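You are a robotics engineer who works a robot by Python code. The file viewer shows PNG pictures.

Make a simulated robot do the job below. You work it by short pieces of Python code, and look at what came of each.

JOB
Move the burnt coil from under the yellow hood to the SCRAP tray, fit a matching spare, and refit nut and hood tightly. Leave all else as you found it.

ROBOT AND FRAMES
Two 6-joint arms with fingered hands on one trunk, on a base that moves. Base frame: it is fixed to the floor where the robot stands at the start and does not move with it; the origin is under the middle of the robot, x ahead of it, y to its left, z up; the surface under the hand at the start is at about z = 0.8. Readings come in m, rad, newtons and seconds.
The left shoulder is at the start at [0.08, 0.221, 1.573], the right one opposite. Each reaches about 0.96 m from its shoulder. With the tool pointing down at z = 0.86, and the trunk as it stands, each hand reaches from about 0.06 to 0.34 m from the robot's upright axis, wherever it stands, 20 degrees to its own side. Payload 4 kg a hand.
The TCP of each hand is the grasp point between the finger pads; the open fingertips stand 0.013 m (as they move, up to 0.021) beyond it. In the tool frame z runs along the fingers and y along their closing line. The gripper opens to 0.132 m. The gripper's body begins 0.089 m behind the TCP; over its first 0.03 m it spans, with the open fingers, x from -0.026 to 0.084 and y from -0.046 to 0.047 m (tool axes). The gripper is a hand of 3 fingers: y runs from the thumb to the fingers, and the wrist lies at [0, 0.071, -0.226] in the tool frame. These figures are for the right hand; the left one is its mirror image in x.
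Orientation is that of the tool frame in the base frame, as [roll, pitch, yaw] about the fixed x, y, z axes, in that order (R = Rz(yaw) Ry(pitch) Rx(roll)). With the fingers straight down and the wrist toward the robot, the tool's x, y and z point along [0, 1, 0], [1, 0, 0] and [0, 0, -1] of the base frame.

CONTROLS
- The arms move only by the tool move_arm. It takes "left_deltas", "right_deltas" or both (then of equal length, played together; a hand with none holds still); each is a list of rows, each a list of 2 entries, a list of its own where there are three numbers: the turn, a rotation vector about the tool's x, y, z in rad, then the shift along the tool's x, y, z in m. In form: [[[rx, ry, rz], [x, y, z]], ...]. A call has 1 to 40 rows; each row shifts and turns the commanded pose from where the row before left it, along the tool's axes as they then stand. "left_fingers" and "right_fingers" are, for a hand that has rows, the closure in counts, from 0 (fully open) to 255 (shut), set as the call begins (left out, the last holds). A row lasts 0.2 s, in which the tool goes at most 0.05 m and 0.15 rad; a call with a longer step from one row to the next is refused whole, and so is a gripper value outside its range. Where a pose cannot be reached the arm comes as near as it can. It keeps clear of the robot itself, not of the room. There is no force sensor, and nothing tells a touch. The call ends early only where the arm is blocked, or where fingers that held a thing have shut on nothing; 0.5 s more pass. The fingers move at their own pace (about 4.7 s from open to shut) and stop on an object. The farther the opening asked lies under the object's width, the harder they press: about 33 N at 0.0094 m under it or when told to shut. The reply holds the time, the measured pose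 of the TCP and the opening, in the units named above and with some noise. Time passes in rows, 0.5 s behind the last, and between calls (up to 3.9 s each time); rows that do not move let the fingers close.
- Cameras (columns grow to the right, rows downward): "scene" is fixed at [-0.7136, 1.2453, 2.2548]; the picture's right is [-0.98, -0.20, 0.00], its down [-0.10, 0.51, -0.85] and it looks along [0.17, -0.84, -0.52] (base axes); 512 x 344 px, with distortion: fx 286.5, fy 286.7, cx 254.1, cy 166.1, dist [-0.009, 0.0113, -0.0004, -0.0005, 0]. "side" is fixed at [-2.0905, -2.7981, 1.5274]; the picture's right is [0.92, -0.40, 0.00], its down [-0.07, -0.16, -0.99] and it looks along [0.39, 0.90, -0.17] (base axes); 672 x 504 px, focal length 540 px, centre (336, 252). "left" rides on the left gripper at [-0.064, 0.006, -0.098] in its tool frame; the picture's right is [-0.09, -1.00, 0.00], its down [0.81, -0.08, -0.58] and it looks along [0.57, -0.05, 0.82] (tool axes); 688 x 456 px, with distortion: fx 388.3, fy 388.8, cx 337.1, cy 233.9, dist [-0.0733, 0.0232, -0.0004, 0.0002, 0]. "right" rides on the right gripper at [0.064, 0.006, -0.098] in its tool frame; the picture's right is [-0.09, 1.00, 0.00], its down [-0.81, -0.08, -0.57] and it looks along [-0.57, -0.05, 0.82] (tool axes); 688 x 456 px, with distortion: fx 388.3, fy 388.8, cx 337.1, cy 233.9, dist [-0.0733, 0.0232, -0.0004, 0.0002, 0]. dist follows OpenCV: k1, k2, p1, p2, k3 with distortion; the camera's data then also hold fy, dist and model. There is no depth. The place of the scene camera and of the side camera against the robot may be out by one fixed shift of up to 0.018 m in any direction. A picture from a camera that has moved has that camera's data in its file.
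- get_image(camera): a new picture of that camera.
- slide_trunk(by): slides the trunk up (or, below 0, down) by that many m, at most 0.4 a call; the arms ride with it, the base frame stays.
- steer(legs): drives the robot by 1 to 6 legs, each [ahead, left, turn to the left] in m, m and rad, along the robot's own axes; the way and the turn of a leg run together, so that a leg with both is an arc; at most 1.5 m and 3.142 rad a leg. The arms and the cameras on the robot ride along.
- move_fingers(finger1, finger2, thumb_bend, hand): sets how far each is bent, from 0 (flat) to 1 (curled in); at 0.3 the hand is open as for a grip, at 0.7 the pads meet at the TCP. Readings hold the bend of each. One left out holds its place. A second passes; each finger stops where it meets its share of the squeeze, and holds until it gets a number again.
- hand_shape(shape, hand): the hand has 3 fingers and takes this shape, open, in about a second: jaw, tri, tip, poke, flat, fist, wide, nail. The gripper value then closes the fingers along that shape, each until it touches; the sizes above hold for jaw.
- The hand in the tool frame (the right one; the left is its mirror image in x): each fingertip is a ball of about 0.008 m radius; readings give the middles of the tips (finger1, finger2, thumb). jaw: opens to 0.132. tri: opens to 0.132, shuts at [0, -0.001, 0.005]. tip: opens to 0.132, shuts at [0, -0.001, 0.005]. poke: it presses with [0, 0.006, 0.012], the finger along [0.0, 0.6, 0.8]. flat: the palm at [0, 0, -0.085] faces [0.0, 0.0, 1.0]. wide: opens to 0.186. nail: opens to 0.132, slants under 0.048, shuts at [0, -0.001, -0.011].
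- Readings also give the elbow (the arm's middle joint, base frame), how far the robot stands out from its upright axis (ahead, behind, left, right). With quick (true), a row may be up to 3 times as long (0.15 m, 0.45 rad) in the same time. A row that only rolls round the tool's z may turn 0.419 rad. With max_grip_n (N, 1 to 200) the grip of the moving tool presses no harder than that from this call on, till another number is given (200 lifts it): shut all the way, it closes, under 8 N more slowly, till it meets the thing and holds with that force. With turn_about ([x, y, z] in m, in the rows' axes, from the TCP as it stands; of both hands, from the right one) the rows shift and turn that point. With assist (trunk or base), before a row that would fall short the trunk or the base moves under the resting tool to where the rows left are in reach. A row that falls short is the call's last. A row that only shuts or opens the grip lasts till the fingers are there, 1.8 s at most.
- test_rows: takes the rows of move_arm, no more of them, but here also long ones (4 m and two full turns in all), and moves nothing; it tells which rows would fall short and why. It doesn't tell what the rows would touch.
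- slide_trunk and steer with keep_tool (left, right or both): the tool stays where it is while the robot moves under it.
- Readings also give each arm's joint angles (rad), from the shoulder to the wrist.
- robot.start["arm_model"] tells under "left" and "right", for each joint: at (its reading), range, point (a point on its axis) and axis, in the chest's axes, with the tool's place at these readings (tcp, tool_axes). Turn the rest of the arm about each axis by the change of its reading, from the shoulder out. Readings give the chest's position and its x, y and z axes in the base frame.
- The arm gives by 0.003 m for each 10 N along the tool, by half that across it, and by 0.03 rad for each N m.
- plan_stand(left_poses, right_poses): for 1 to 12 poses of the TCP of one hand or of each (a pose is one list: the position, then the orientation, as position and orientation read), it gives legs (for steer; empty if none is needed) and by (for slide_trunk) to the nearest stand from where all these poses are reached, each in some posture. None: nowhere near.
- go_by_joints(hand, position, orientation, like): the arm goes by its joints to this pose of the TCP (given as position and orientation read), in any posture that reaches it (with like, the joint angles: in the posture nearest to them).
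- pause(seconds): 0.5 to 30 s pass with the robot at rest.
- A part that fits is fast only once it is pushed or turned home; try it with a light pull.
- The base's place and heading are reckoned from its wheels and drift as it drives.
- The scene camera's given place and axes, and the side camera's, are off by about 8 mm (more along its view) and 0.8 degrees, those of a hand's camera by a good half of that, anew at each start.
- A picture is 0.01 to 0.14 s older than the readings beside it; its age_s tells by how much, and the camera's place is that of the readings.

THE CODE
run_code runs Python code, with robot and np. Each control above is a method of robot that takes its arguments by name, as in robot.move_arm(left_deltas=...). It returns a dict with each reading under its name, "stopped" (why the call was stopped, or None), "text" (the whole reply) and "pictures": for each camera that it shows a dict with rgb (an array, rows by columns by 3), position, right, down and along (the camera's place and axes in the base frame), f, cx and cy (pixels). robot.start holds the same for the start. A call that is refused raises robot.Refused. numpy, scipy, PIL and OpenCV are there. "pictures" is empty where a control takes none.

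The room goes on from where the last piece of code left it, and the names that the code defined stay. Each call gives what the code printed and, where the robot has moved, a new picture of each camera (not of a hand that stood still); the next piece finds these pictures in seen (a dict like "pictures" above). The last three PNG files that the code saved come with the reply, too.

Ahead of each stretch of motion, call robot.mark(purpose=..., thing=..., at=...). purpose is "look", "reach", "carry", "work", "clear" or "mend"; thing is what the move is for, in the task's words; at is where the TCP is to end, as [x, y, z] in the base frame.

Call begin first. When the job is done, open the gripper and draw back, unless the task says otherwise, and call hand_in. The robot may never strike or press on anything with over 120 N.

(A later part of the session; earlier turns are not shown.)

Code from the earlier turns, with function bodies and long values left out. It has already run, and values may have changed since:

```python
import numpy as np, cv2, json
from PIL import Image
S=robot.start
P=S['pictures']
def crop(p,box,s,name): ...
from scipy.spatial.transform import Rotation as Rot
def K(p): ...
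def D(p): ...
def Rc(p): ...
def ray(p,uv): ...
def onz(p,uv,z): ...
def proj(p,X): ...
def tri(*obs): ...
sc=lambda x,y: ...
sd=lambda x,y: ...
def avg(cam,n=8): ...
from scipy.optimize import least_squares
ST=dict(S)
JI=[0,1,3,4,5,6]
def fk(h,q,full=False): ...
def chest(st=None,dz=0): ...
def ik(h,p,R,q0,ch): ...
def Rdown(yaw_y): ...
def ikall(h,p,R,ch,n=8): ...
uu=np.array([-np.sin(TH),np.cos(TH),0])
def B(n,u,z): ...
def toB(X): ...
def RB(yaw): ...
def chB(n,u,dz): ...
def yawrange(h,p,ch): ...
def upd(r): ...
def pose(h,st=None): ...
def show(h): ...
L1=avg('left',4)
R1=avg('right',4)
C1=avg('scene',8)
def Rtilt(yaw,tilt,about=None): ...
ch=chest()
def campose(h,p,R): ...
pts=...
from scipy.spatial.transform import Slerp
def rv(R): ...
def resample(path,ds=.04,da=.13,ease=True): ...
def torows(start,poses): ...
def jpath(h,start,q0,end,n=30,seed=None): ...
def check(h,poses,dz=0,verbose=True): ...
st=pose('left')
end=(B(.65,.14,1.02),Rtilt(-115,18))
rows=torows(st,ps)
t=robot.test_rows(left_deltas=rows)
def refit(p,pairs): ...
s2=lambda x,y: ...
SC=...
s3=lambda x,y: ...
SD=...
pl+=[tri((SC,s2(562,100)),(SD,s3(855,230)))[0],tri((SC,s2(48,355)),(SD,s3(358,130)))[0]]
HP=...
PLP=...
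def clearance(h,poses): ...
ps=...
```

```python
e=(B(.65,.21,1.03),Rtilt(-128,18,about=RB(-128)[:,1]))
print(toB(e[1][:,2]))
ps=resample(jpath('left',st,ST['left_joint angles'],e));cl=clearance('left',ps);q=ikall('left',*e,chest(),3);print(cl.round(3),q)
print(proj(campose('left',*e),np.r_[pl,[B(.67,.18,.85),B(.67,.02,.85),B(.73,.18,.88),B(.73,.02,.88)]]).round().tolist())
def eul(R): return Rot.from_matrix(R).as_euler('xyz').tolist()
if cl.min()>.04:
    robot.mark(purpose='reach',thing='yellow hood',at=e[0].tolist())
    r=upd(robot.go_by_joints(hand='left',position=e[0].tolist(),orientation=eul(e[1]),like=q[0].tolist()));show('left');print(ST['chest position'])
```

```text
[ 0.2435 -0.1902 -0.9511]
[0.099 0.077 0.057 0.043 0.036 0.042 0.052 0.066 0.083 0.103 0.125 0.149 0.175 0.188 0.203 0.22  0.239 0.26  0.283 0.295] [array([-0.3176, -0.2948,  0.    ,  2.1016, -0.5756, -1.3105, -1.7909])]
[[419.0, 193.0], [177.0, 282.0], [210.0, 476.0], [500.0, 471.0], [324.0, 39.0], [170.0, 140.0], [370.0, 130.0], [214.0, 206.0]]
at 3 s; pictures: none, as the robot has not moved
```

```python
for p,yw,tl,ab in [((.65,.21,1.03),-128,18,1),((.62,.22,1.02),-125,12,1),((.62,.22,1.02),-125,12,0),((.60,.2,1.0),-120,10,0),((.60,.16,1.0),-115,10,0),((.60,.16,1.0),-115,14,0)]:
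    e=(B(*p),Rtilt(yw,tl,about=RB(yw)[:,1] if ab else None))
    ps=resample(jpath('left',st,ST['left_joint angles'],e));cl=clearance('left',ps);i=cl.argmin()
    print(p,yw,tl,ab,cl.min().round(3),toB(ps[i][0]),np.linalg.norm((ps[i][0]+HP@ps[i][1].T)[:,None]-PLP[None],axis=2).min(1).round(3),min(x[0][2] for x in ps))
    print(proj(campose('left',*e),np.r_[pl,[B(.67,.18,.85),B(.67,.02,.85),B(.73,.18,.88),B(.73,.02,.88)]]).round().tolist())
for a,b in [((368,708),None),((425,738),(348,376)),((600,612),(413,391)),((552,582),(460,389))]:
    print(toB(tri((SC,s2(*a)),(SD,sd(*b)))[0]) if b else '')
```

```text
(0.65, 0.21, 1.03) -128 18 1 0.036 [0.8971 0.2036 0.9999] [0.036 0.161 0.081 0.09  0.203 0.198 0.21 ] 0.9604919633947863
[[419.0, 193.0], [177.0, 282.0], [210.0, 476.0], [500.0, 471.0], [324.0, 39.0], [170.0, 140.0], [370.0, 130.0], [214.0, 206.0]]
(0.62, 0.22, 1.02) -125 12 1 0.042 [0.8861 0.2003 0.9948] [0.042 0.167 0.082 0.096 0.208 0.205 0.206] 0.9527049892096311
[[408.0, 249.0], [162.0, 327.0], [186.0, 535.0], [487.0, 529.0], [329.0, 115.0], [174.0, 196.0], [368.0, 197.0], [213.0, 260.0]]
(0.62, 0.22, 1.02) -125 12 0 0.043 [0.8895 0.2066 1.009 ] [0.043 0.177 0.086 0.09  0.215 0.198 0.207] 0.9498349329772767
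[[382.0, 252.0], [134.0, 355.0], [177.0, 573.0], [485.0, 520.0], [300.0, 123.0], [143.0, 216.0], [343.0, 202.0], [188.0, 279.0]]
(0.6, 0.2, 1.0) -120 10 0 0.045 [0.8804 0.1976 1.0047] [0.045 0.18  0.084 0.094 0.217 0.202 0.202] 0.9408792041670521
[[392.0, 281.0], [123.0, 365.0], [149.0, 601.0], [481.0, 564.0], [338.0, 153.0], [161.0, 230.0], [373.0, 235.0], [201.0, 298.0]]
(0.6, 0.16, 1.0) -115 10 0 0.05 [0.8759 0.1851 1.0097] [0.05  0.182 0.083 0.099 0.219 0.208 0.204] 0.9513618566303531
[[406.0, 275.0], [115.0, 347.0], [130.0, 593.0], [482.0, 563.0], [386.0, 134.0], [187.0, 202.0], [412.0, 222.0], [222.0, 277.0]]
(0.6, 0.16, 1.0) -115 14 0 0.049 [0.8747 0.1843 1.0059] [0.049 0.181 0.082 0.098 0.218 0.207 0.202] 0.9462950149342526
[[401.0, 255.0], [112.0, 330.0], [139.0, 562.0], [473.0, 527.0], [381.0, 118.0], [181.0, 188.0], [408.0, 206.0], [218.0, 263.0]]

[0.6867 0.1862 0.8771]
[0.6827 0.0424 0.8849]
[0.7371 0.0378 0.8875]
at 3 s; pictures: none, as the robot has not moved
```

```python
e=(B(.62,.16,1.01),Rtilt(-117,20))
ps=resample(jpath('left',st,ST['left_joint angles'],e));cl=clearance('left',ps);q=ikall('left',*e,chest(),3);print(cl.min(),q)
if cl.min()>.04:
    robot.mark(purpose='reach',thing='yellow hood',at=e[0].tolist())
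    r=upd(robot.go_by_joints(hand='left',position=e[0].tolist(),orientation=eul(e[1]),like=q[0].tolist()));show('left');print(ST['chest position'])
```

```text
0.04496697190464867 [array([-0.7044, -0.2591,  0.    ,  1.9749, -0.9031, -1.6246, -1.3131])]
left B [0.621  0.1599 1.0085] yaw -115.3 z [ 0.3455  0.0016 -0.9384] w 0.1319 bend [0.3, 0.3, 0.3] q [-0.707, -0.258, 0.0, 1.97, -0.904, -1.625, -1.306] stop None t 6.5
[0.2258, 0.0016, 1.5716]
at 6 s; pictures: scene, left, side
```

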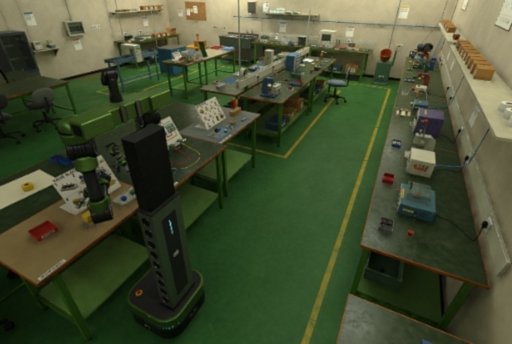

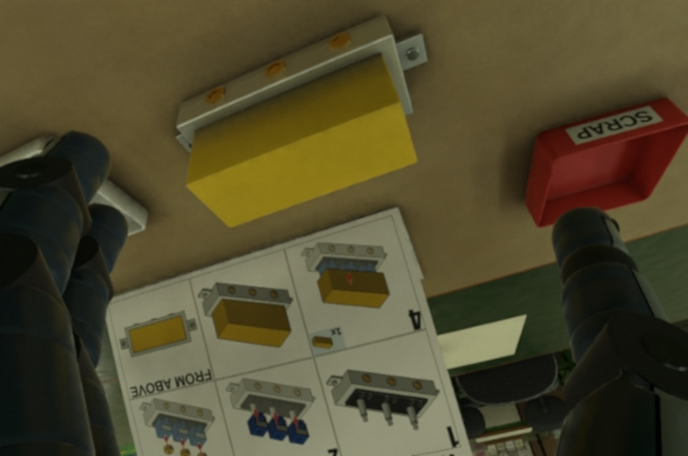

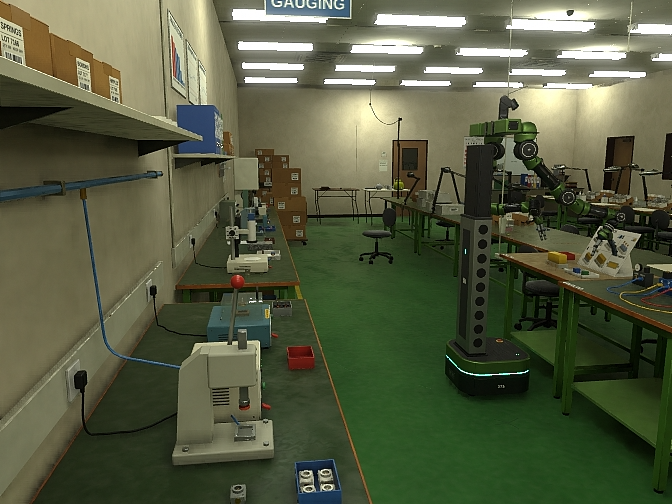

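```python
L2=avg('left',8)
def crop(p,box,s,name,rot=False,gain=1,marks=None):
    a=(p['rgb'] if isinstance(p,dict) else p).astype(float)
    a=(255*np.clip(a*gain/255,0,1)).astype(np.uint8)
    im=Image.fromarray(a).crop(box)
    im=np.array(im.resize((int(im.width*s),int(im.height*s)),Image.BICUBIC))
    if marks is not None:
        for uv in marks:
            cv2.drawMarker(im,(int((uv[0]-box[0]+.5)*s),int((uv[1]-box[1]+.5)*s)),(255,0,255),cv2.MARKER_CROSS,7,1)
    Image.fromarray(im[::-1,::-1] if rot else im).save(name)
def un(box,s): return lambda x,y:(box[0]+(x+.5)/s-.5,box[1]+(y+.5)/s-.5)
crop(L2,(100,220,470,456),3.5,'a.png',rot=True,gain=1.6)
crop(L2,(160,0,440,240),4,'b.png',gain=1.5)
crop(L1,(500,0,688,60),6,'c.png')
```

```text
at 6 s; pictures: a.png, b.png, c.png
```

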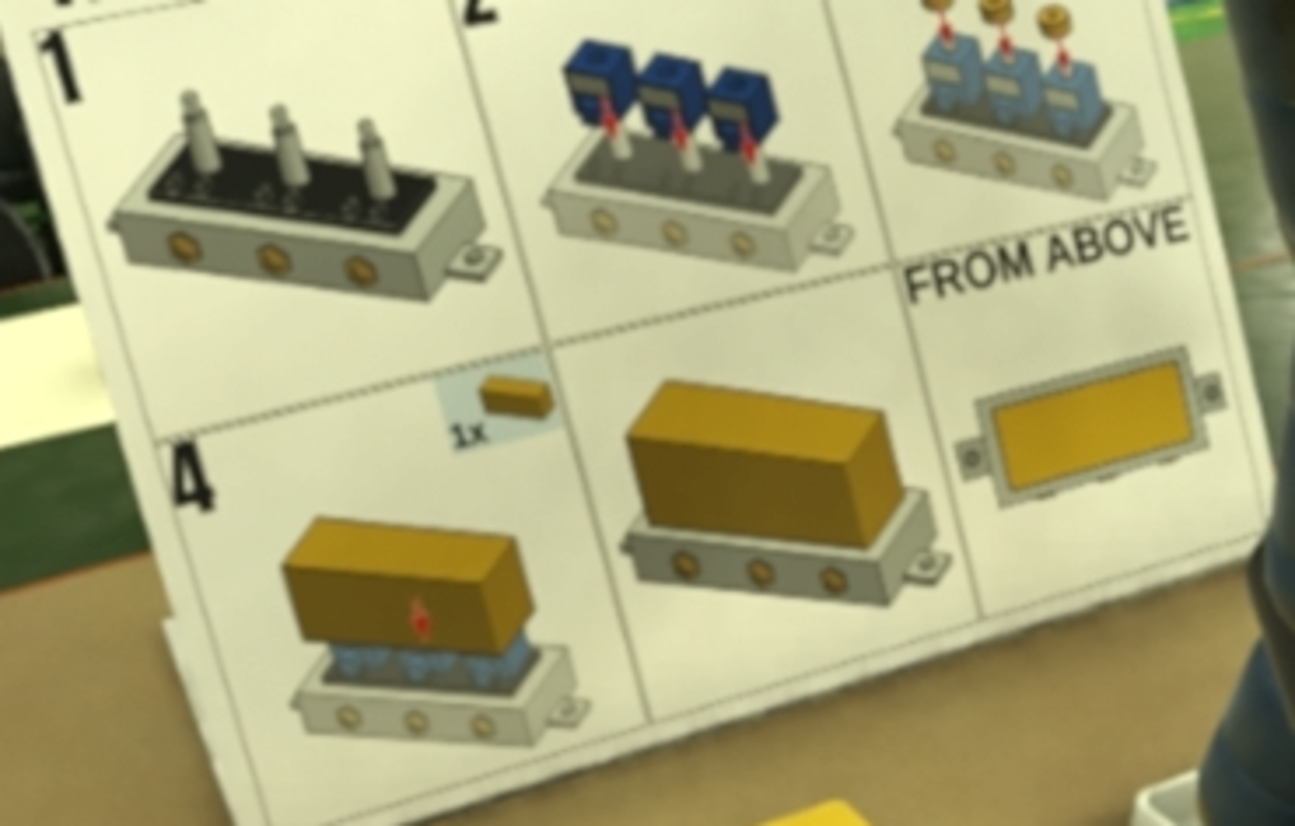

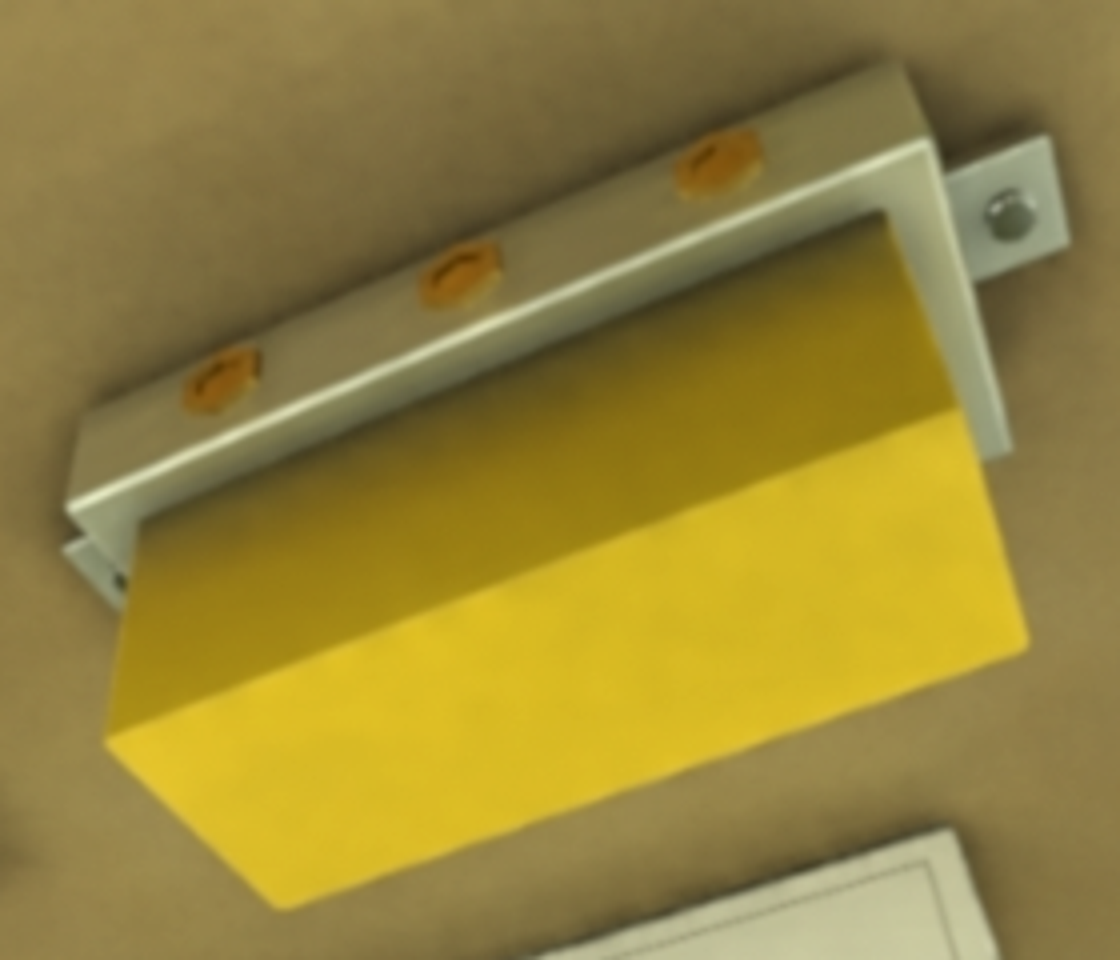

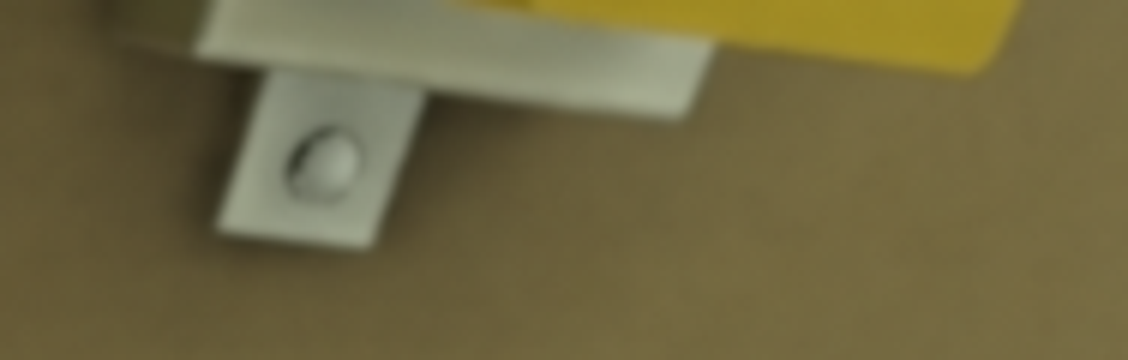

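```python
f2=un((160,0),4);f1=un((500,0),6)
OBS={'lugA':[(L1,f1(374,249)),(L2,f2(1049,135))],'lugB':[(L1,f1(216,232)),(L2,f2(1070,244))],
'blkFL':[(L1,f1(686,121)),(L2,f2(930,140))],'blkBL':[(L1,f1(194,55)),(L2,f2(1012,452))],'hoodFL':[(L1,f1(982,75)),(L2,f2(960,405))]}
for k,o in OBS.items():
    X,e=tri(*o);print(k,toB(X),e)
for z in [.88,.89]:
  print(toB([onz(L2,f2(*uv),z) for uv in [(960,405),(1030,646),(280,912),(103,742)]]))
print(toB([onz(L2,f2(*uv),.83) for uv in [(930,140),(66,508),(886,210),(142,520)]]))
print(toB([onz(L2,f2(*uv),.80) for uv in [(897,58),(82,412)]]))
```

```text
lugA [0.6949 0.2208 0.8069] [array([-1.3,  5.2]), array([-5.6,  2.2])]
lugB [0.719  0.2211 0.8059] [array([-1.1,  4.9]), array([-4.9,  1.9])]
blkFL [0.6727 0.1981 0.8318] [array([-1.9,  5.5]), array([-5.7,  2.4])]
blkBL [0.7421 0.1984 0.8308] [array([-1.4,  5.5]), array([-4.7,  1.8])]
hoodFL [0.6802 0.188  0.8899] [array([-2.8,  6.4]), array([-6. ,  2.4])]
[[0.6879 0.1923 0.88  ]
 [0.7445 0.1927 0.88  ]
 [0.7457 0.035  0.88  ]
 [0.6889 0.0351 0.88  ]]
[[0.68   0.1918 0.89  ]
 [0.7338 0.1922 0.89  ]
 [0.7349 0.0423 0.89  ]
 [0.681  0.0424 0.89  ]]
[[0.6738 0.2022 0.83  ]
 [0.6739 0.0316 0.83  ]
 [0.6827 0.1921 0.83  ]
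 [0.6826 0.0423 0.83  ]]
[[0.6739 0.2028 0.8   ]
 [0.6734 0.0313 0.8   ]]
at 6 s; pictures: none, as the robot has not moved
```

```python
CMD={'left':e,'right':(pose('right')[0],RB(0))}
def cnt(w): return int(np.clip(round(255*(1-w/.132)),0,255))
def smooth(path,r=.03):
    # round the inner corners of a list of poses
    if len(path)<3: return path
    def lerp(a,b,s): return (a[0]+(b[0]-a[0])*s,a[1]@Rot.from_rotvec(rv(a[1].T@b[1])*s).as_matrix())
    out=[path[0]]
    for a,b,c in zip(path,path[1:],path[2:]):
        A=lerp(b,a,min(.45,r/max(np.linalg.norm(a[0]-b[0]),1e-6)));C=lerp(b,c,min(.45,r/max(np.linalg.norm(c[0]-b[0]),1e-6)))
        out+=[lerp(lerp(A,b,s),lerp(b,C,s),s) for s in np.linspace(0,1,7)]
    return out+[path[-1]]
def plan(h,way,ds=.04,da=.13,r=.03):
    return resample(smooth([CMD[h]]+list(way),r),ds,da)
def run(L=None,R=None,lw=None,rw=None,quiet=False,**kw):
    a={};n=max(len(L or []),len(R or []))
    for h,ps,w in [('left',L,lw),('right',R,rw)]:
        if ps:
            ps=list(ps)+[ps[-1]]*(n-len(ps));a[h+'_deltas']=torows(CMD[h],ps)
            if w is not None:a[h+'_fingers']=cnt(w)
    r=upd(robot.move_arm(**a,**kw))
    for h,ps in [('left',L),('right',R)]:
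        if ps:
            CMD[h]=ps[-1]
            if not quiet: show(h);err(h)
    if r['stopped']: print(r['text'])
    return r
def err(h):
    p,R=pose(h);print('   err mm',(toB(p-CMD[h][0])*1000).round(1),'deg',np.degrees(toB(rv(R@CMD[h][1].T))).round(2),'chest z',ST['chest position'][2])
tg=(B(.7075,.113,.965),RB(-180))
ps=plan('left',[tg]);check('left',ps,verbose=False)
robot.mark(purpose='reach',thing='yellow hood',at=B(.7075,.113,.868).tolist())
r=run(L=ps,lw=.085)
```

```text
Traceback (most recent call last):
  File "code15", line 31, in <module>
    ps=plan('left',[tg]);check('left',ps,verbose=False)
  File "code15", line 14, in plan
    return resample(smooth([CMD[h]]+list(way),r),ds,da)
  File "code8", line 5, in resample
    ps=np.array([p for p,R in path]);Rs=Rot.from_matrix([R for p,R in path])
ValueError: setting an array element with a sequence. The requested array has an inhomogeneous shape after 1 dimensions. The detected shape was (2,) + inhomogeneous part.
at 6 s; pictures: none, as the robot has not moved
```

```python
CMD['left']=(B(.62,.16,1.01),Rtilt(-117,20))
ps=plan('left',[tg]);check('left',ps,verbose=False)
robot.mark(purpose='reach',thing='yellow hood',at=B(.7075,.113,.868).tolist())
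r=run(L=ps,lw=.085)
```

```text
left B [0.7059 0.1123 0.9639] yaw -180.0 z [ 0.0026  0.003  -1.    ] w 0.0849 bend [0.44, 0.44, 0.44] q [-0.466, -0.01, 0.0, 1.674, -0.346, -1.044, -2.595] stop None t 9.7
   err mm [-1.6 -0.7 -1.1] deg [ 0.17 -0.15  0.  ] chest z 1.5716
at 10 s; pictures: scene, left, side
```

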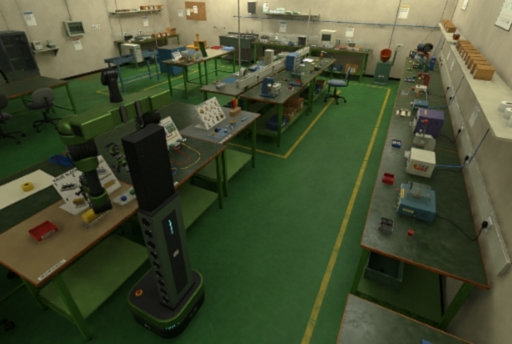

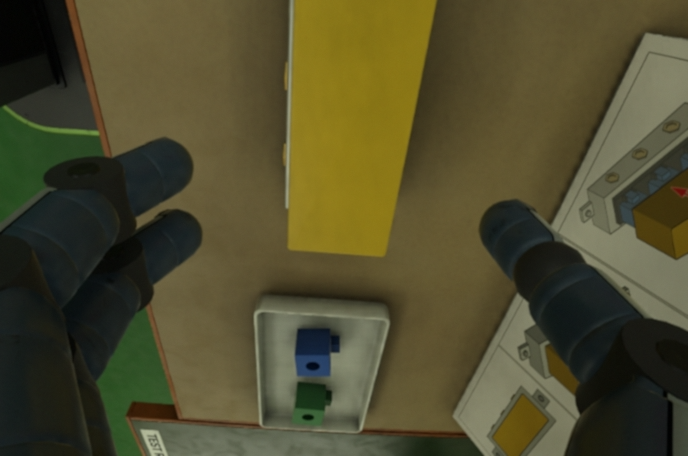

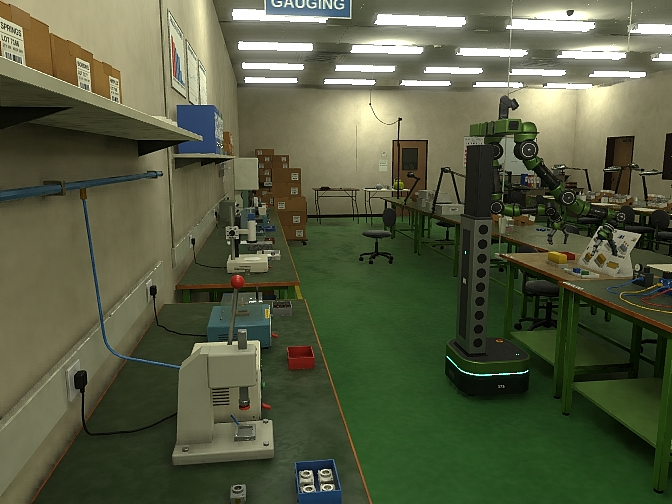

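```python
L3=avg('left',8)
def tips(h):
    p,R=pose(h);return p+np.array(ST[h+'_fingertips'])@R.T
T3=tips('left')
crop(L3,(130,120,560,290),3,'a.png',gain=1.6,marks=proj(L3,T3))
crop(L3,(430,0,688,456),2.2,'b.png',gain=1.5)
crop(L3,(240,280,400,450),6,'c.png',gain=1.7)
```

```text
at 10 s; pictures: a.png, b.png, c.png
```

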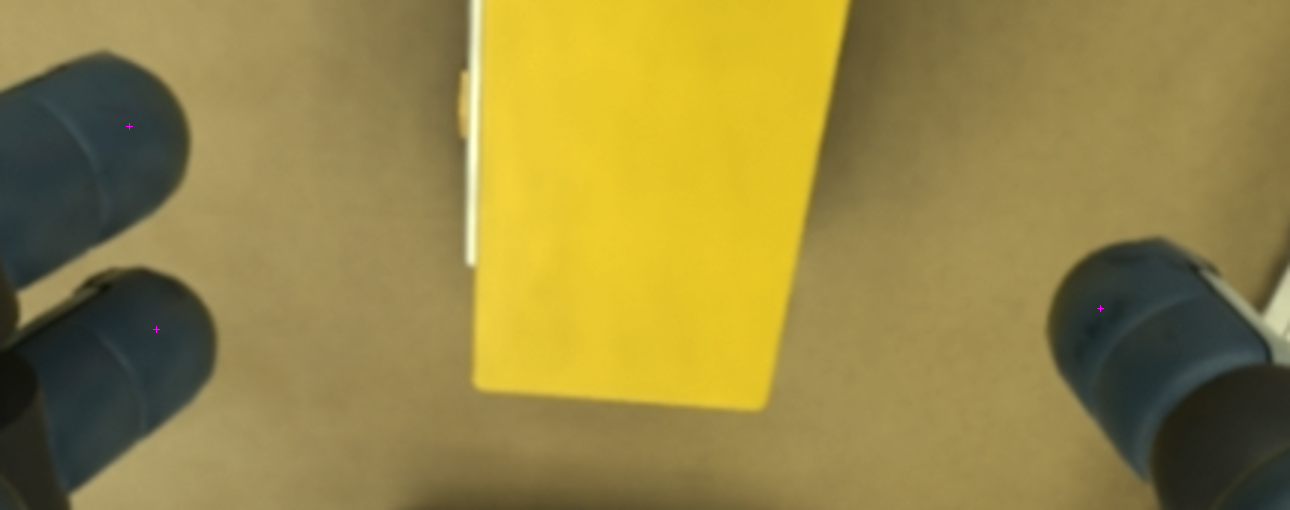

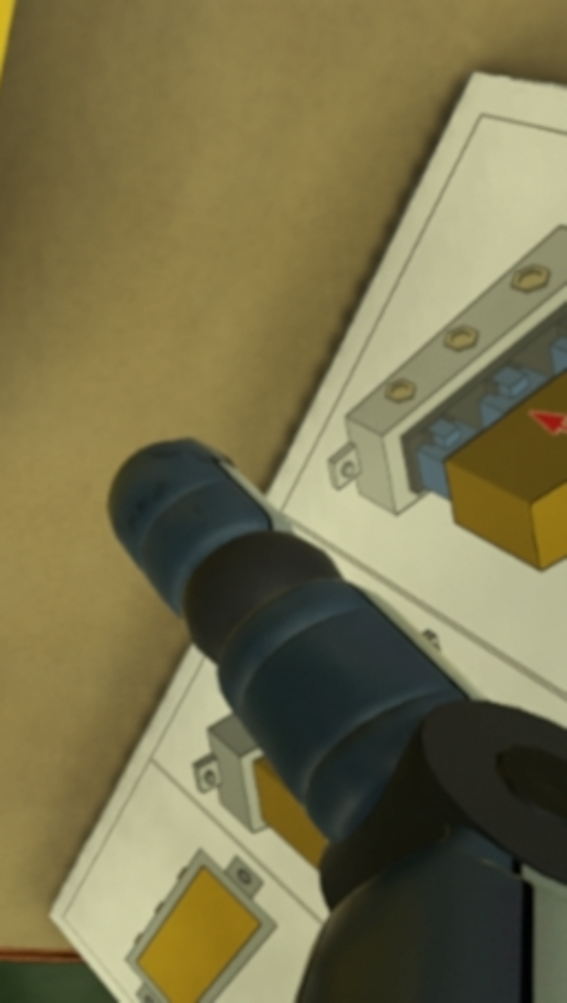

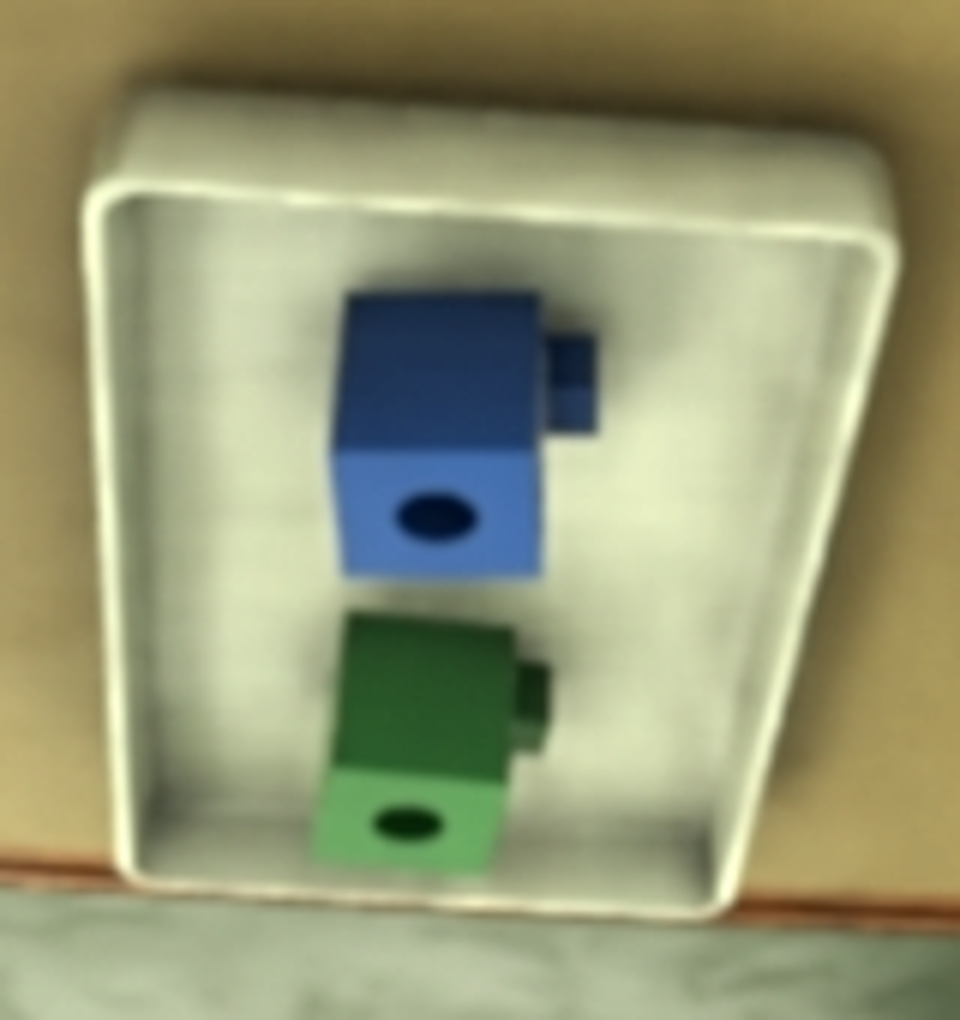

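```python
fa=un((130,120),3);fb=un((430,0),2.2);fr=lambda x,y:un((100,220),3.5)(1294-x,825-y)
OBS.update({'hoodFR':[(L2,f2(103,742)),(L3,fa(473,388))],'hoodBR':[(L2,f2(280,912)),(L3,fa(766,411))],'blkFR':[(L2,f2(66,508)),(L3,fa(465,267))],
'plc':[(L2,f2(951,827)),(L3,fb(474,71))],'pli':[(L2,f2(928,861)),(L3,fb(481,115))],
'p1':[(L2,fr(347,717)),(L3,fb(531,277))],'p3':[(L2,fr(482,726)),(L3,fb(401,390))],'p4':[(L2,fr(568,708)),(L3,fb(346,468))],'p5':[(L2,fr(971,457)),(L3,fb(245,876))],'p6':[(L2,fr(927,565)),(L3,fb(208,772))]})
def corr(p,x):
    d=dict(p);R=Rc(p);R2=R@Rot.from_rotvec(x[:3]).as_matrix()
    d['right'],d['down'],d['along']=R2.T;d['position']=p['position']+R@x[3:6];return d
def bundle(OBS,extra=None,verbose=True):
    ks=list(OBS);X0=np.concatenate([tri(*OBS[k])[0] for k in ks])
    def f(x):
        o=[x[:3]/.008,x[3:6]/.004];Xs={k:x[6+3*i:9+3*i] for i,k in enumerate(ks)}
        for k in ks:
            for p,uv in OBS[k]: o.append((proj(corr(p,x),Xs[k])[0]-uv)/.7)
        if extra: o.append(extra(x,Xs))
        return np.concatenate(o)
    r=least_squares(f,np.r_[np.zeros(6),X0],x_scale=.001);x=r.x
    sd_=np.sqrt(np.diag(np.linalg.inv(r.jac.T@r.jac)))
    print('mount',x[:6],'sd',sd_[:6]);Xs={k:x[6+3*i:9+3*i] for i,k in enumerate(ks)}
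    if verbose:
        for k in ks: print(k,toB(Xs[k]),[(proj(corr(p,x),Xs[k])[0]-uv).round(1).tolist() for p,uv in OBS[k]])
    return x[:6],Xs
XL,PT=bundle(OBS)
print(proj(corr(L3,XL),T3)-proj(L3,T3))
z=PT['hoodFR'][2];print(toB([onz(corr(L2,XL),f2(*uv),z) for uv in [(960,405),(1030,646),(280,912),(103,742)]]))
```

```text
mount [-0.0039  0.0015 -0.002  -0.0022  0.0016  0.0037] sd [0.0045 0.0055 0.0046 0.0016 0.0025 0.0031]
lugA [0.6982 0.2211 0.8071] [[-0.0, 0.3], [-0.3, 0.1]]
lugB [0.7223 0.2215 0.8063] [[0.0, -0.1], [0.1, -0.0]]
blkFL [0.6761 0.1985 0.8318] [[0.0, -0.0], [0.0, -0.0]]
blkBL [0.7452 0.1989 0.8312] [[0.0, -0.1], [0.1, -0.0]]
hoodFL [0.6835 0.1884 0.8895] [[0.0, -0.1], [0.1, -0.0]]
hoodFR [0.6836 0.04   0.8913] [[-0.1, 0.2], [0.0, -0.2]]
hoodBR [0.738  0.0393 0.8907] [[-0.2, 0.3], [0.0, -0.3]]
blkFR [0.6761 0.0297 0.8331] [[-0.3, 0.3], [0.0, -0.4]]
plc [0.8896 0.1597 0.805 ] [[0.6, -0.2], [-0.1, 0.3]]
pli [0.8923 0.15   0.812 ] [[-0.1, 0.0], [0.0, -0.0]]
p1 [0.9078 0.1149 0.8396] [[0.2, -0.1], [-0.0, 0.1]]
p3 [0.8998 0.0719 0.8256] [[0.2, -0.1], [-0.0, 0.1]]
p4 [0.8959 0.042  0.8248] [[0.1, -0.1], [-0.0, 0.1]]
p5 [ 0.9165 -0.1328  0.8642] [[-0.1, 0.4], [-0.0, -0.3]]
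p6 [ 0.9001 -0.1037  0.8346] [[0.1, -0.2], [0.0, 0.2]]
[[ 1.48   -9.955 ]
 [ 1.4451 -6.9073]
 [11.1574 -6.5228]]
[[0.6821 0.1882 0.8913]
 [0.7355 0.1887 0.8913]
 [0.7373 0.0401 0.8913]
 [0.6836 0.0402 0.8913]]
at 10 s; pictures: none, as the robot has not moved
```

```python
tipuv=np.array([fa(108,135),fa(143,342),fa(1125,322)])
def ex(x,Xs):
    z=lambda k:Xs[k][2]
    return np.r_[((proj(corr(L3,x),T3)-tipuv)/2.5).ravel(),np.array([z('hoodFL')-z('hoodFR'),z('hoodBR')-z('hoodFR'),z('blkFL')-z('blkFR'),z('blkFL')-z('blkBL')])/.0003]
XL,PT=bundle(OBS,ex)
print(proj(corr(L3,XL),T3)-tipuv)
z=PT['hoodFR'][2];H=toB([onz(corr(L2,XL),f2(*uv),z) for uv in [(960,405),(1030,646),(280,912),(103,742)]]);print(H,H.mean(0))
```

```text
mount [-0.009  -0.0027  0.0026 -0.0006 -0.0024  0.0061] sd [0.0034 0.0025 0.0018 0.0006 0.0006 0.0008]
lugA [0.6987 0.2219 0.8059] [[-0.0, 0.2], [-0.2, 0.1]]
lugB [0.7225 0.2221 0.8051] [[0.0, -0.2], [0.1, -0.0]]
blkFL [0.6765 0.1995 0.8299] [[-0.2, -0.1], [-0.1, -0.2]]
blkBL [0.7452 0.1994 0.8299] [[0.1, -0.1], [0.1, 0.1]]
hoodFL [0.6836 0.1893 0.8873] [[-0.1, 0.2], [-0.2, 0.0]]
hoodFR [0.6842 0.0409 0.8873] [[-0.2, 0.1], [0.0, -0.2]]
hoodBR [0.7386 0.0401 0.8872] [[-0.0, 0.3], [-0.1, -0.1]]
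blkFR [0.6766 0.031  0.8299] [[-0.3, 0.6], [-0.1, -0.5]]
plc [0.8882 0.1595 0.8044] [[0.4, -0.1], [-0.0, 0.2]]
pli [0.8908 0.1499 0.8114] [[-0.1, 0.0], [0.0, -0.1]]
p1 [0.906  0.1152 0.8387] [[0.4, -0.2], [-0.0, 0.2]]
p3 [0.8987 0.0724 0.8241] [[0.4, -0.3], [-0.0, 0.3]]
p4 [0.8951 0.0425 0.823 ] [[0.3, -0.3], [-0.0, 0.2]]
p5 [ 0.9164 -0.1337  0.8612] [[-0.1, 0.3], [-0.0, -0.2]]
p6 [ 0.8998 -0.104   0.8319] [[0.2, -0.3], [0.0, 0.2]]
[[ 0.3361 -1.4931]
 [-0.591   0.1909]
 [ 2.8165 -1.4101]]
[[0.6837 0.1894 0.8873]
 [0.7375 0.1896 0.8873]
 [0.7383 0.0404 0.8873]
 [0.6842 0.041  0.8873]] [0.7109 0.1151 0.8873]
at 10 s; pictures: none, as the robot has not moved
```

```python
def look(h,n=6):
    ps=[];ss=[]
    for i in range(n):
        r=robot.get_image(camera=h);ps.append(r['pictures'][h]);ss.append(r)
    p=dict(ps[-1]); p['rgb']=np.mean([q['rgb'].astype(float) for q in ps],0).round().astype(np.uint8)
    for k in ['position','right','down','along']: p[k]=np.mean([q[k] for q in ps],0)
    if h+'_position' in ss[-1]:
        upd(ss[-1]);p['tcp']=(np.mean([pose(h,s)[0] for s in ss],0),Rot.from_matrix([pose(h,s)[1] for s in ss]).mean().as_matrix())
    else: p['tcp']=pose(h)
    p['tips']=p['tcp'][0]+np.array(ST[h+'_fingertips'])@p['tcp'][1].T
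    return p
HG=(B(.7123,.1157,.869),RB(-180.2))
r=run(L=plan('left',[HG],ds=.03))
robot.mark(purpose='reach',thing='yellow hood',at=HG[0].tolist())
r=run(L=[HG],lw=0)
print(ST['left_fingertips'])
print(robot.get_image(camera='left').keys())
```

```text
left B [0.7099 0.1138 0.866 ] yaw -180.0 z [ 0.0006  0.003  -1.    ] w 0.0849 bend [0.44, 0.44, 0.44] q [-0.454, 0.042, 0.0, 1.328, -0.422, -0.768, -2.47] stop None t 11.2
   err mm [-2.4 -1.9 -3. ] deg [ 0.17 -0.03  0.2 ] chest z 1.5728
left B [0.7113 0.1149 0.8675] yaw 179.9 z [-0.0036  0.002  -1.    ] w 0.0495 bend [0.55, 0.55, 0.55] q [-0.452, 0.044, 0.0, 1.328, -0.421, -0.77, -2.475] stop None t 13.2
   err mm [-1.  -0.8 -1.5] deg [0.12 0.21 0.15] chest z 1.573
[[-0.0113, 0.0321, 0.005], [0.0118, 0.0324, 0.005], [-0.0006, -0.0318, 0.0033]]
dict_keys(['stopped', 'text', 'taken', 'pictures'])
at 13 s; pictures: scene, left, side
```

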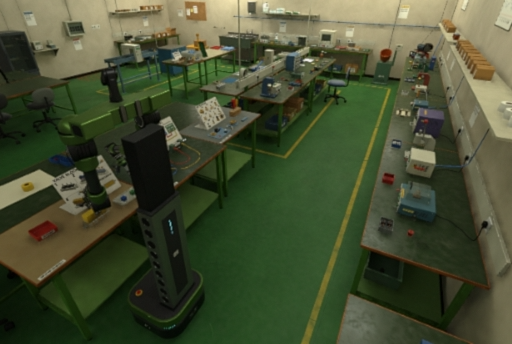

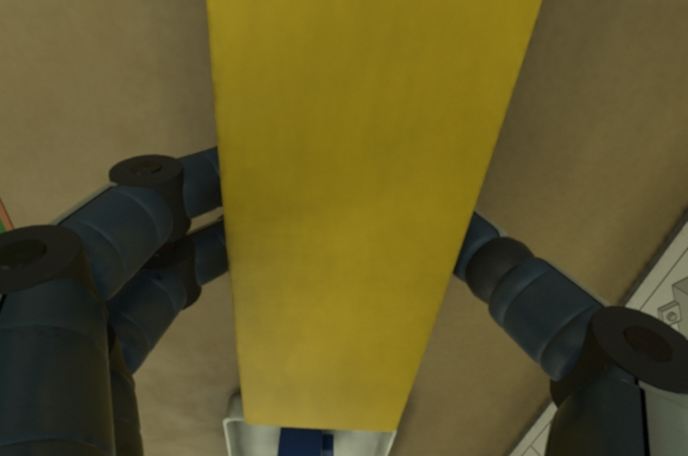

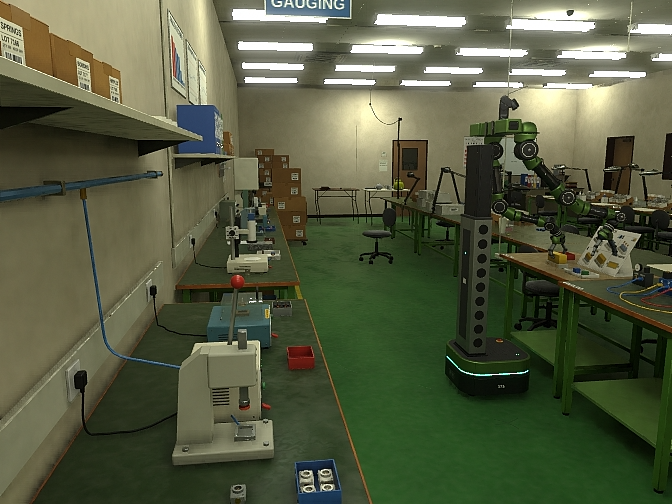

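```python
LH0=look('left');SD0=avg('side',8);SC0=avg('scene',8)
print(robot.get_image(camera='left')['text'])
robot.mark(purpose='work',thing='yellow hood',at=(HG[0]+[0,0,.08]).tolist())
r=run(L=plan('left',[(HG[0]+[0,0,.02],HG[1])],ds=.004))
```

```text
taken
left B [0.7119 0.1161 0.8909] yaw -179.9 z [ 0.0006  0.002  -1.    ] w 0.0495 bend [0.55, 0.55, 0.55] q [-0.449, 0.024, 0.0, 1.419, -0.391, -0.833, -2.517] stop None t 15.1
   err mm [-0.4  0.4  1.9] deg [ 0.11 -0.03  0.26] chest z 1.5724
at 15 s; pictures: scene, left, side
```

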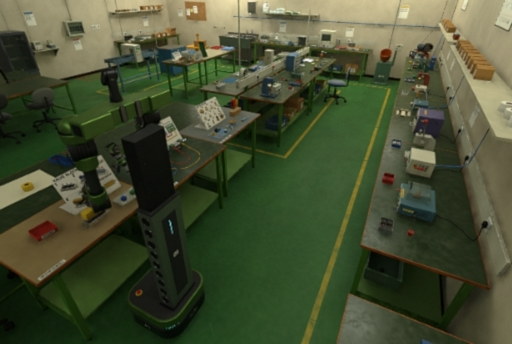

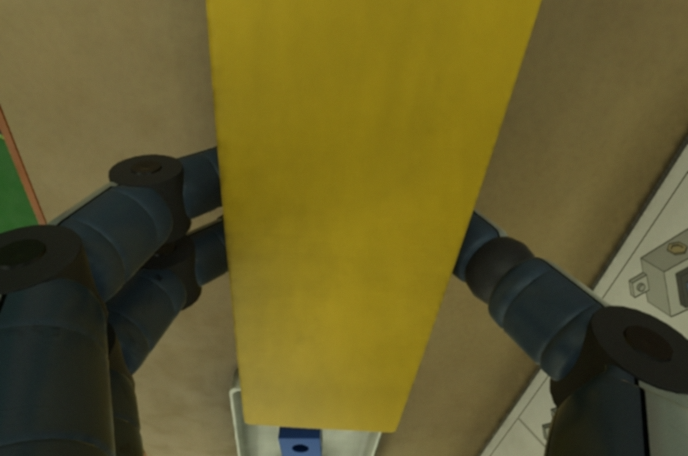

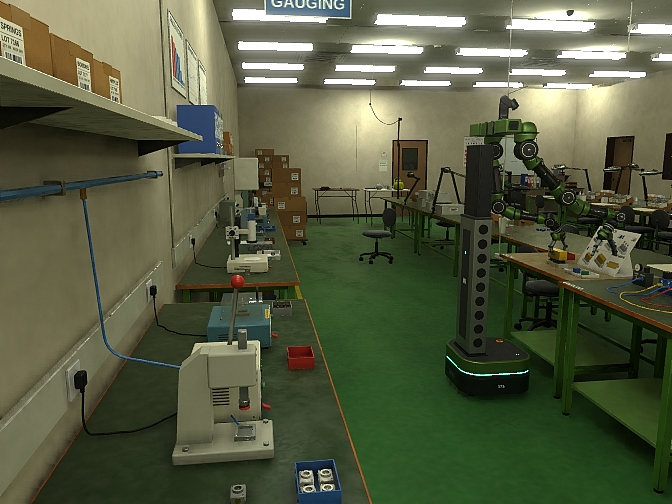

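```python
HD=(B(.68,.34,.8385),RB(-163))
up=lambda P_,d:(P_[0]+[0,0,d],P_[1])
def chain(h,*legs):
    old=CMD[h];out=[]
    for way,kw in legs:
        out+=plan(h,way,**kw);CMD[h]=out[-1]
    CMD[h]=old;return out
ps=chain('left',([up(HG,.095),up(HD,.11),up(HD,.012)],dict(ds=.03,r=.025)),([HD],dict(ds=.005,ease=False)))
q=check('left',ps,verbose=False);print(q,len(ps))
t=robot.test_rows(left_deltas=torows(CMD['left'],ps));print(t['text'])
if 'would fall short' not in t['text']:
    robot.mark(purpose='carry',thing='yellow hood',at=HD[0].tolist())
    r=run(L=ps)
```

```text
Traceback (most recent call last):
  File "code22", line 9, in <module>
    ps=chain('left',([up(HG,.095),up(HD,.11),up(HD,.012)],dict(ds=.03,r=.025)),([HD],dict(ds=.005,ease=False)))
  File "code22", line 7, in chain
    out+=plan(h,way,**kw);CMD[h]=out[-1]
         ~~~~^^^^^^^^^^^^
TypeError: plan() got an unexpected keyword argument 'ease'
at 15 s; pictures: none, as the robot has not moved
```

```python
CMD['left']=up(HG,.02)
def plan(h,way,ds=.04,da=.13,r=.03,ease=True,start=None):
    return resample(smooth([start or CMD[h]]+list(way),r),ds,da,ease)
def chain(h,*legs):
    s=CMD[h];out=[]
    for way,kw in legs:
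        out+=plan(h,way,start=s,**kw);s=out[-1]
    return out
ps=chain('left',([up(HG,.095),up(HD,.11),up(HD,.012)],dict(ds=.03,r=.025)),([HD],dict(ds=.005,ease=False)))
q=check('left',ps,verbose=False);print(q,len(ps))
t=robot.test_rows(left_deltas=torows(CMD['left'],ps));print(t['text'])
if 'would fall short' not in t['text']:
    robot.mark(purpose='carry',thing='yellow hood',at=HD[0].tolist())
    r=run(L=ps)
```

```text
[ 0.1178 -0.0923  0.      1.3797 -0.2046 -0.6083 -2.8332] 17
every row is in reach
left fingertips at the last pose, as now bent (base frame): [[0.713, 0.161, 0.833], [0.714, 0.137, 0.833], [0.778, 0.151, 0.835]]
left B [0.6789 0.3402 0.8383] yaw -163.3 z [-0.0041 -0.0023 -1.    ] w 0.0495 bend [0.55, 0.55, 0.55] q [0.126, -0.103, 0.0, 1.396, -0.187, -0.611, -2.855] stop None t 18.8
   err mm [-1.1  0.2 -0.2] deg [-0.13  0.24 -0.26] chest z 1.5721
at 19 s; pictures: scene, left, side
```

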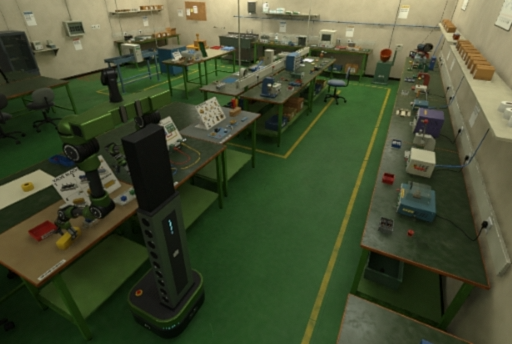

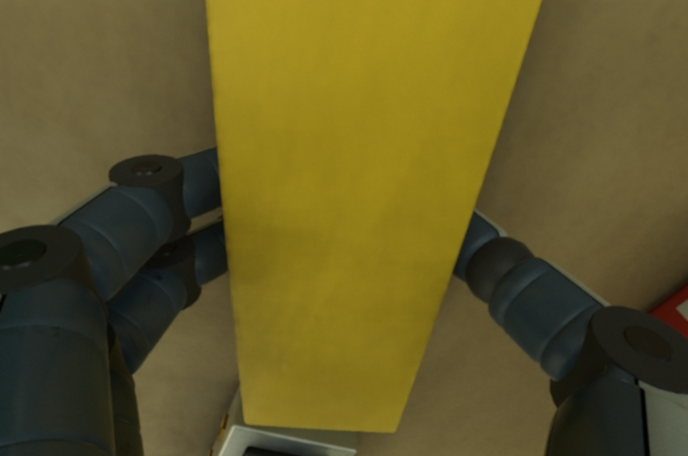

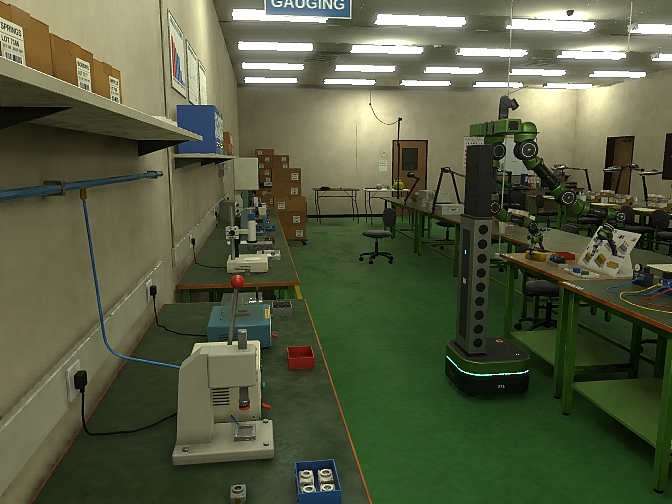

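```python
LH1=look('left')
robot.mark(purpose='clear',thing='yellow hood',at=up(HD,.07)[0].tolist())
r=run(L=[up(HD,-.001)],lw=.075)
LH2=look('left',3);crop(LH2,(0,0,688,456),1,'a.png')
tg=(B(.665,.16,.935),RB(-140))
robot.mark(purpose='reach',thing='nut',at=tg[0].tolist())
ps=plan('left',[up(HD,.075),tg],r=.025);check('left',ps,verbose=False)
r=run(L=ps)
```

```text
left B [0.6811 0.3391 0.8367] yaw -163.4 z [-0.0041 -0.0023 -1.    ] w 0.0556 bend [0.53, 0.53, 0.53] q [0.124, -0.103, 0.0, 1.391, -0.19, -0.606, -2.852] stop None t 19.6
   err mm [ 1.1 -0.9 -0.8] deg [-0.13  0.24 -0.38] chest z 1.5721
left B [0.6662 0.1588 0.9341] yaw -140.1 z [ 0.0037  0.0044 -1.    ] w 0.0748 bend [0.48, 0.48, 0.47] q [-0.49, -0.066, 0.0, 1.644, -0.667, -1.332, -1.871] stop None t 21.9
   err mm [ 1.2 -1.2 -0.9] deg [ 0.25 -0.21 -0.12] chest z 1.5728
at 22 s; pictures: scene, left, side, a.png
```

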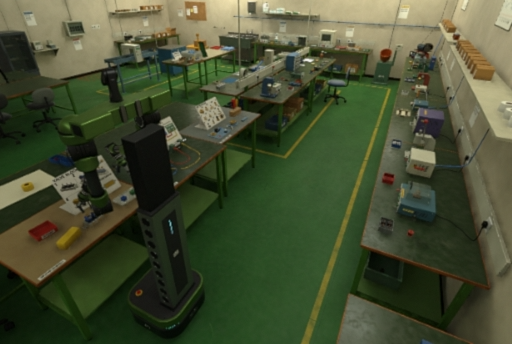

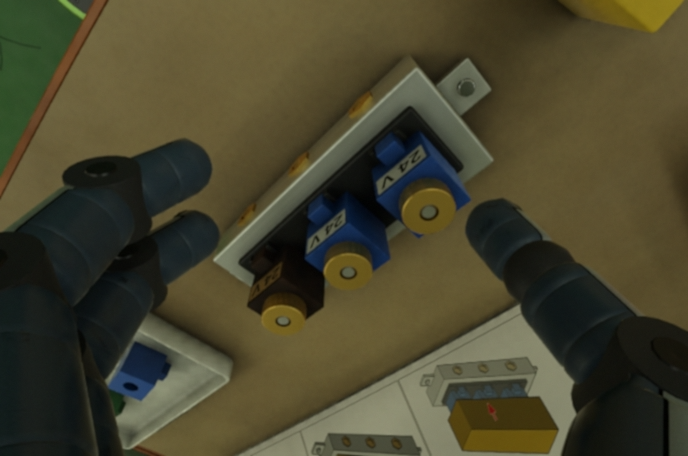

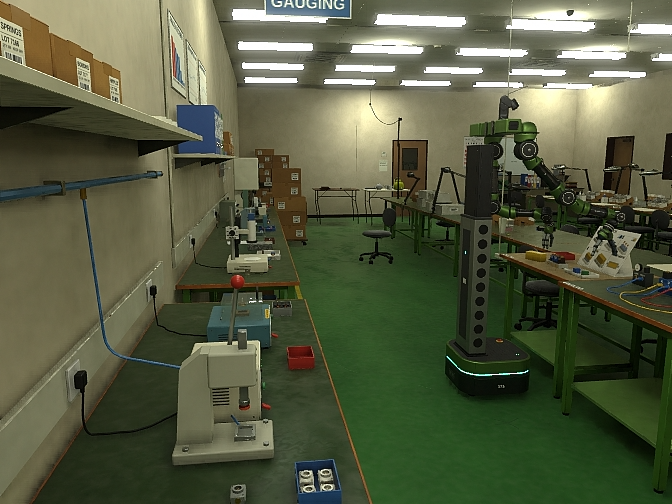

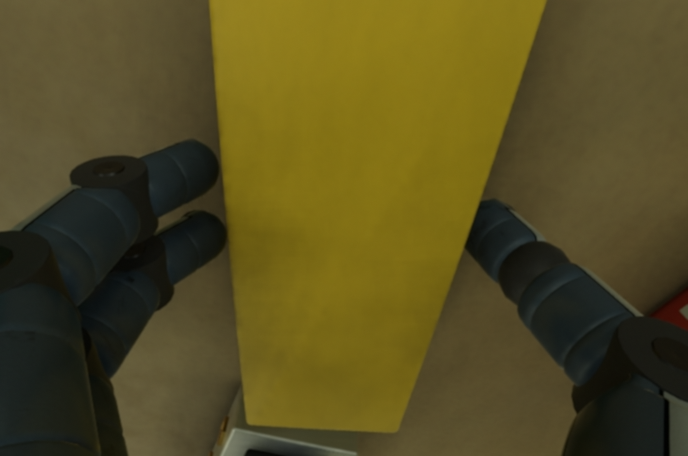

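```python
L4=look('left',10)
crop(L4,(200,180,400,350),6,'a.png',gain=2)
crop(L4,(340,40,510,250),5,'b.png',gain=2)
crop(L4,(230,230,340,345),8,'c.png',gain=4,rot=True)
```

```text
at 22 s; pictures: a.png, b.png, c.png
```

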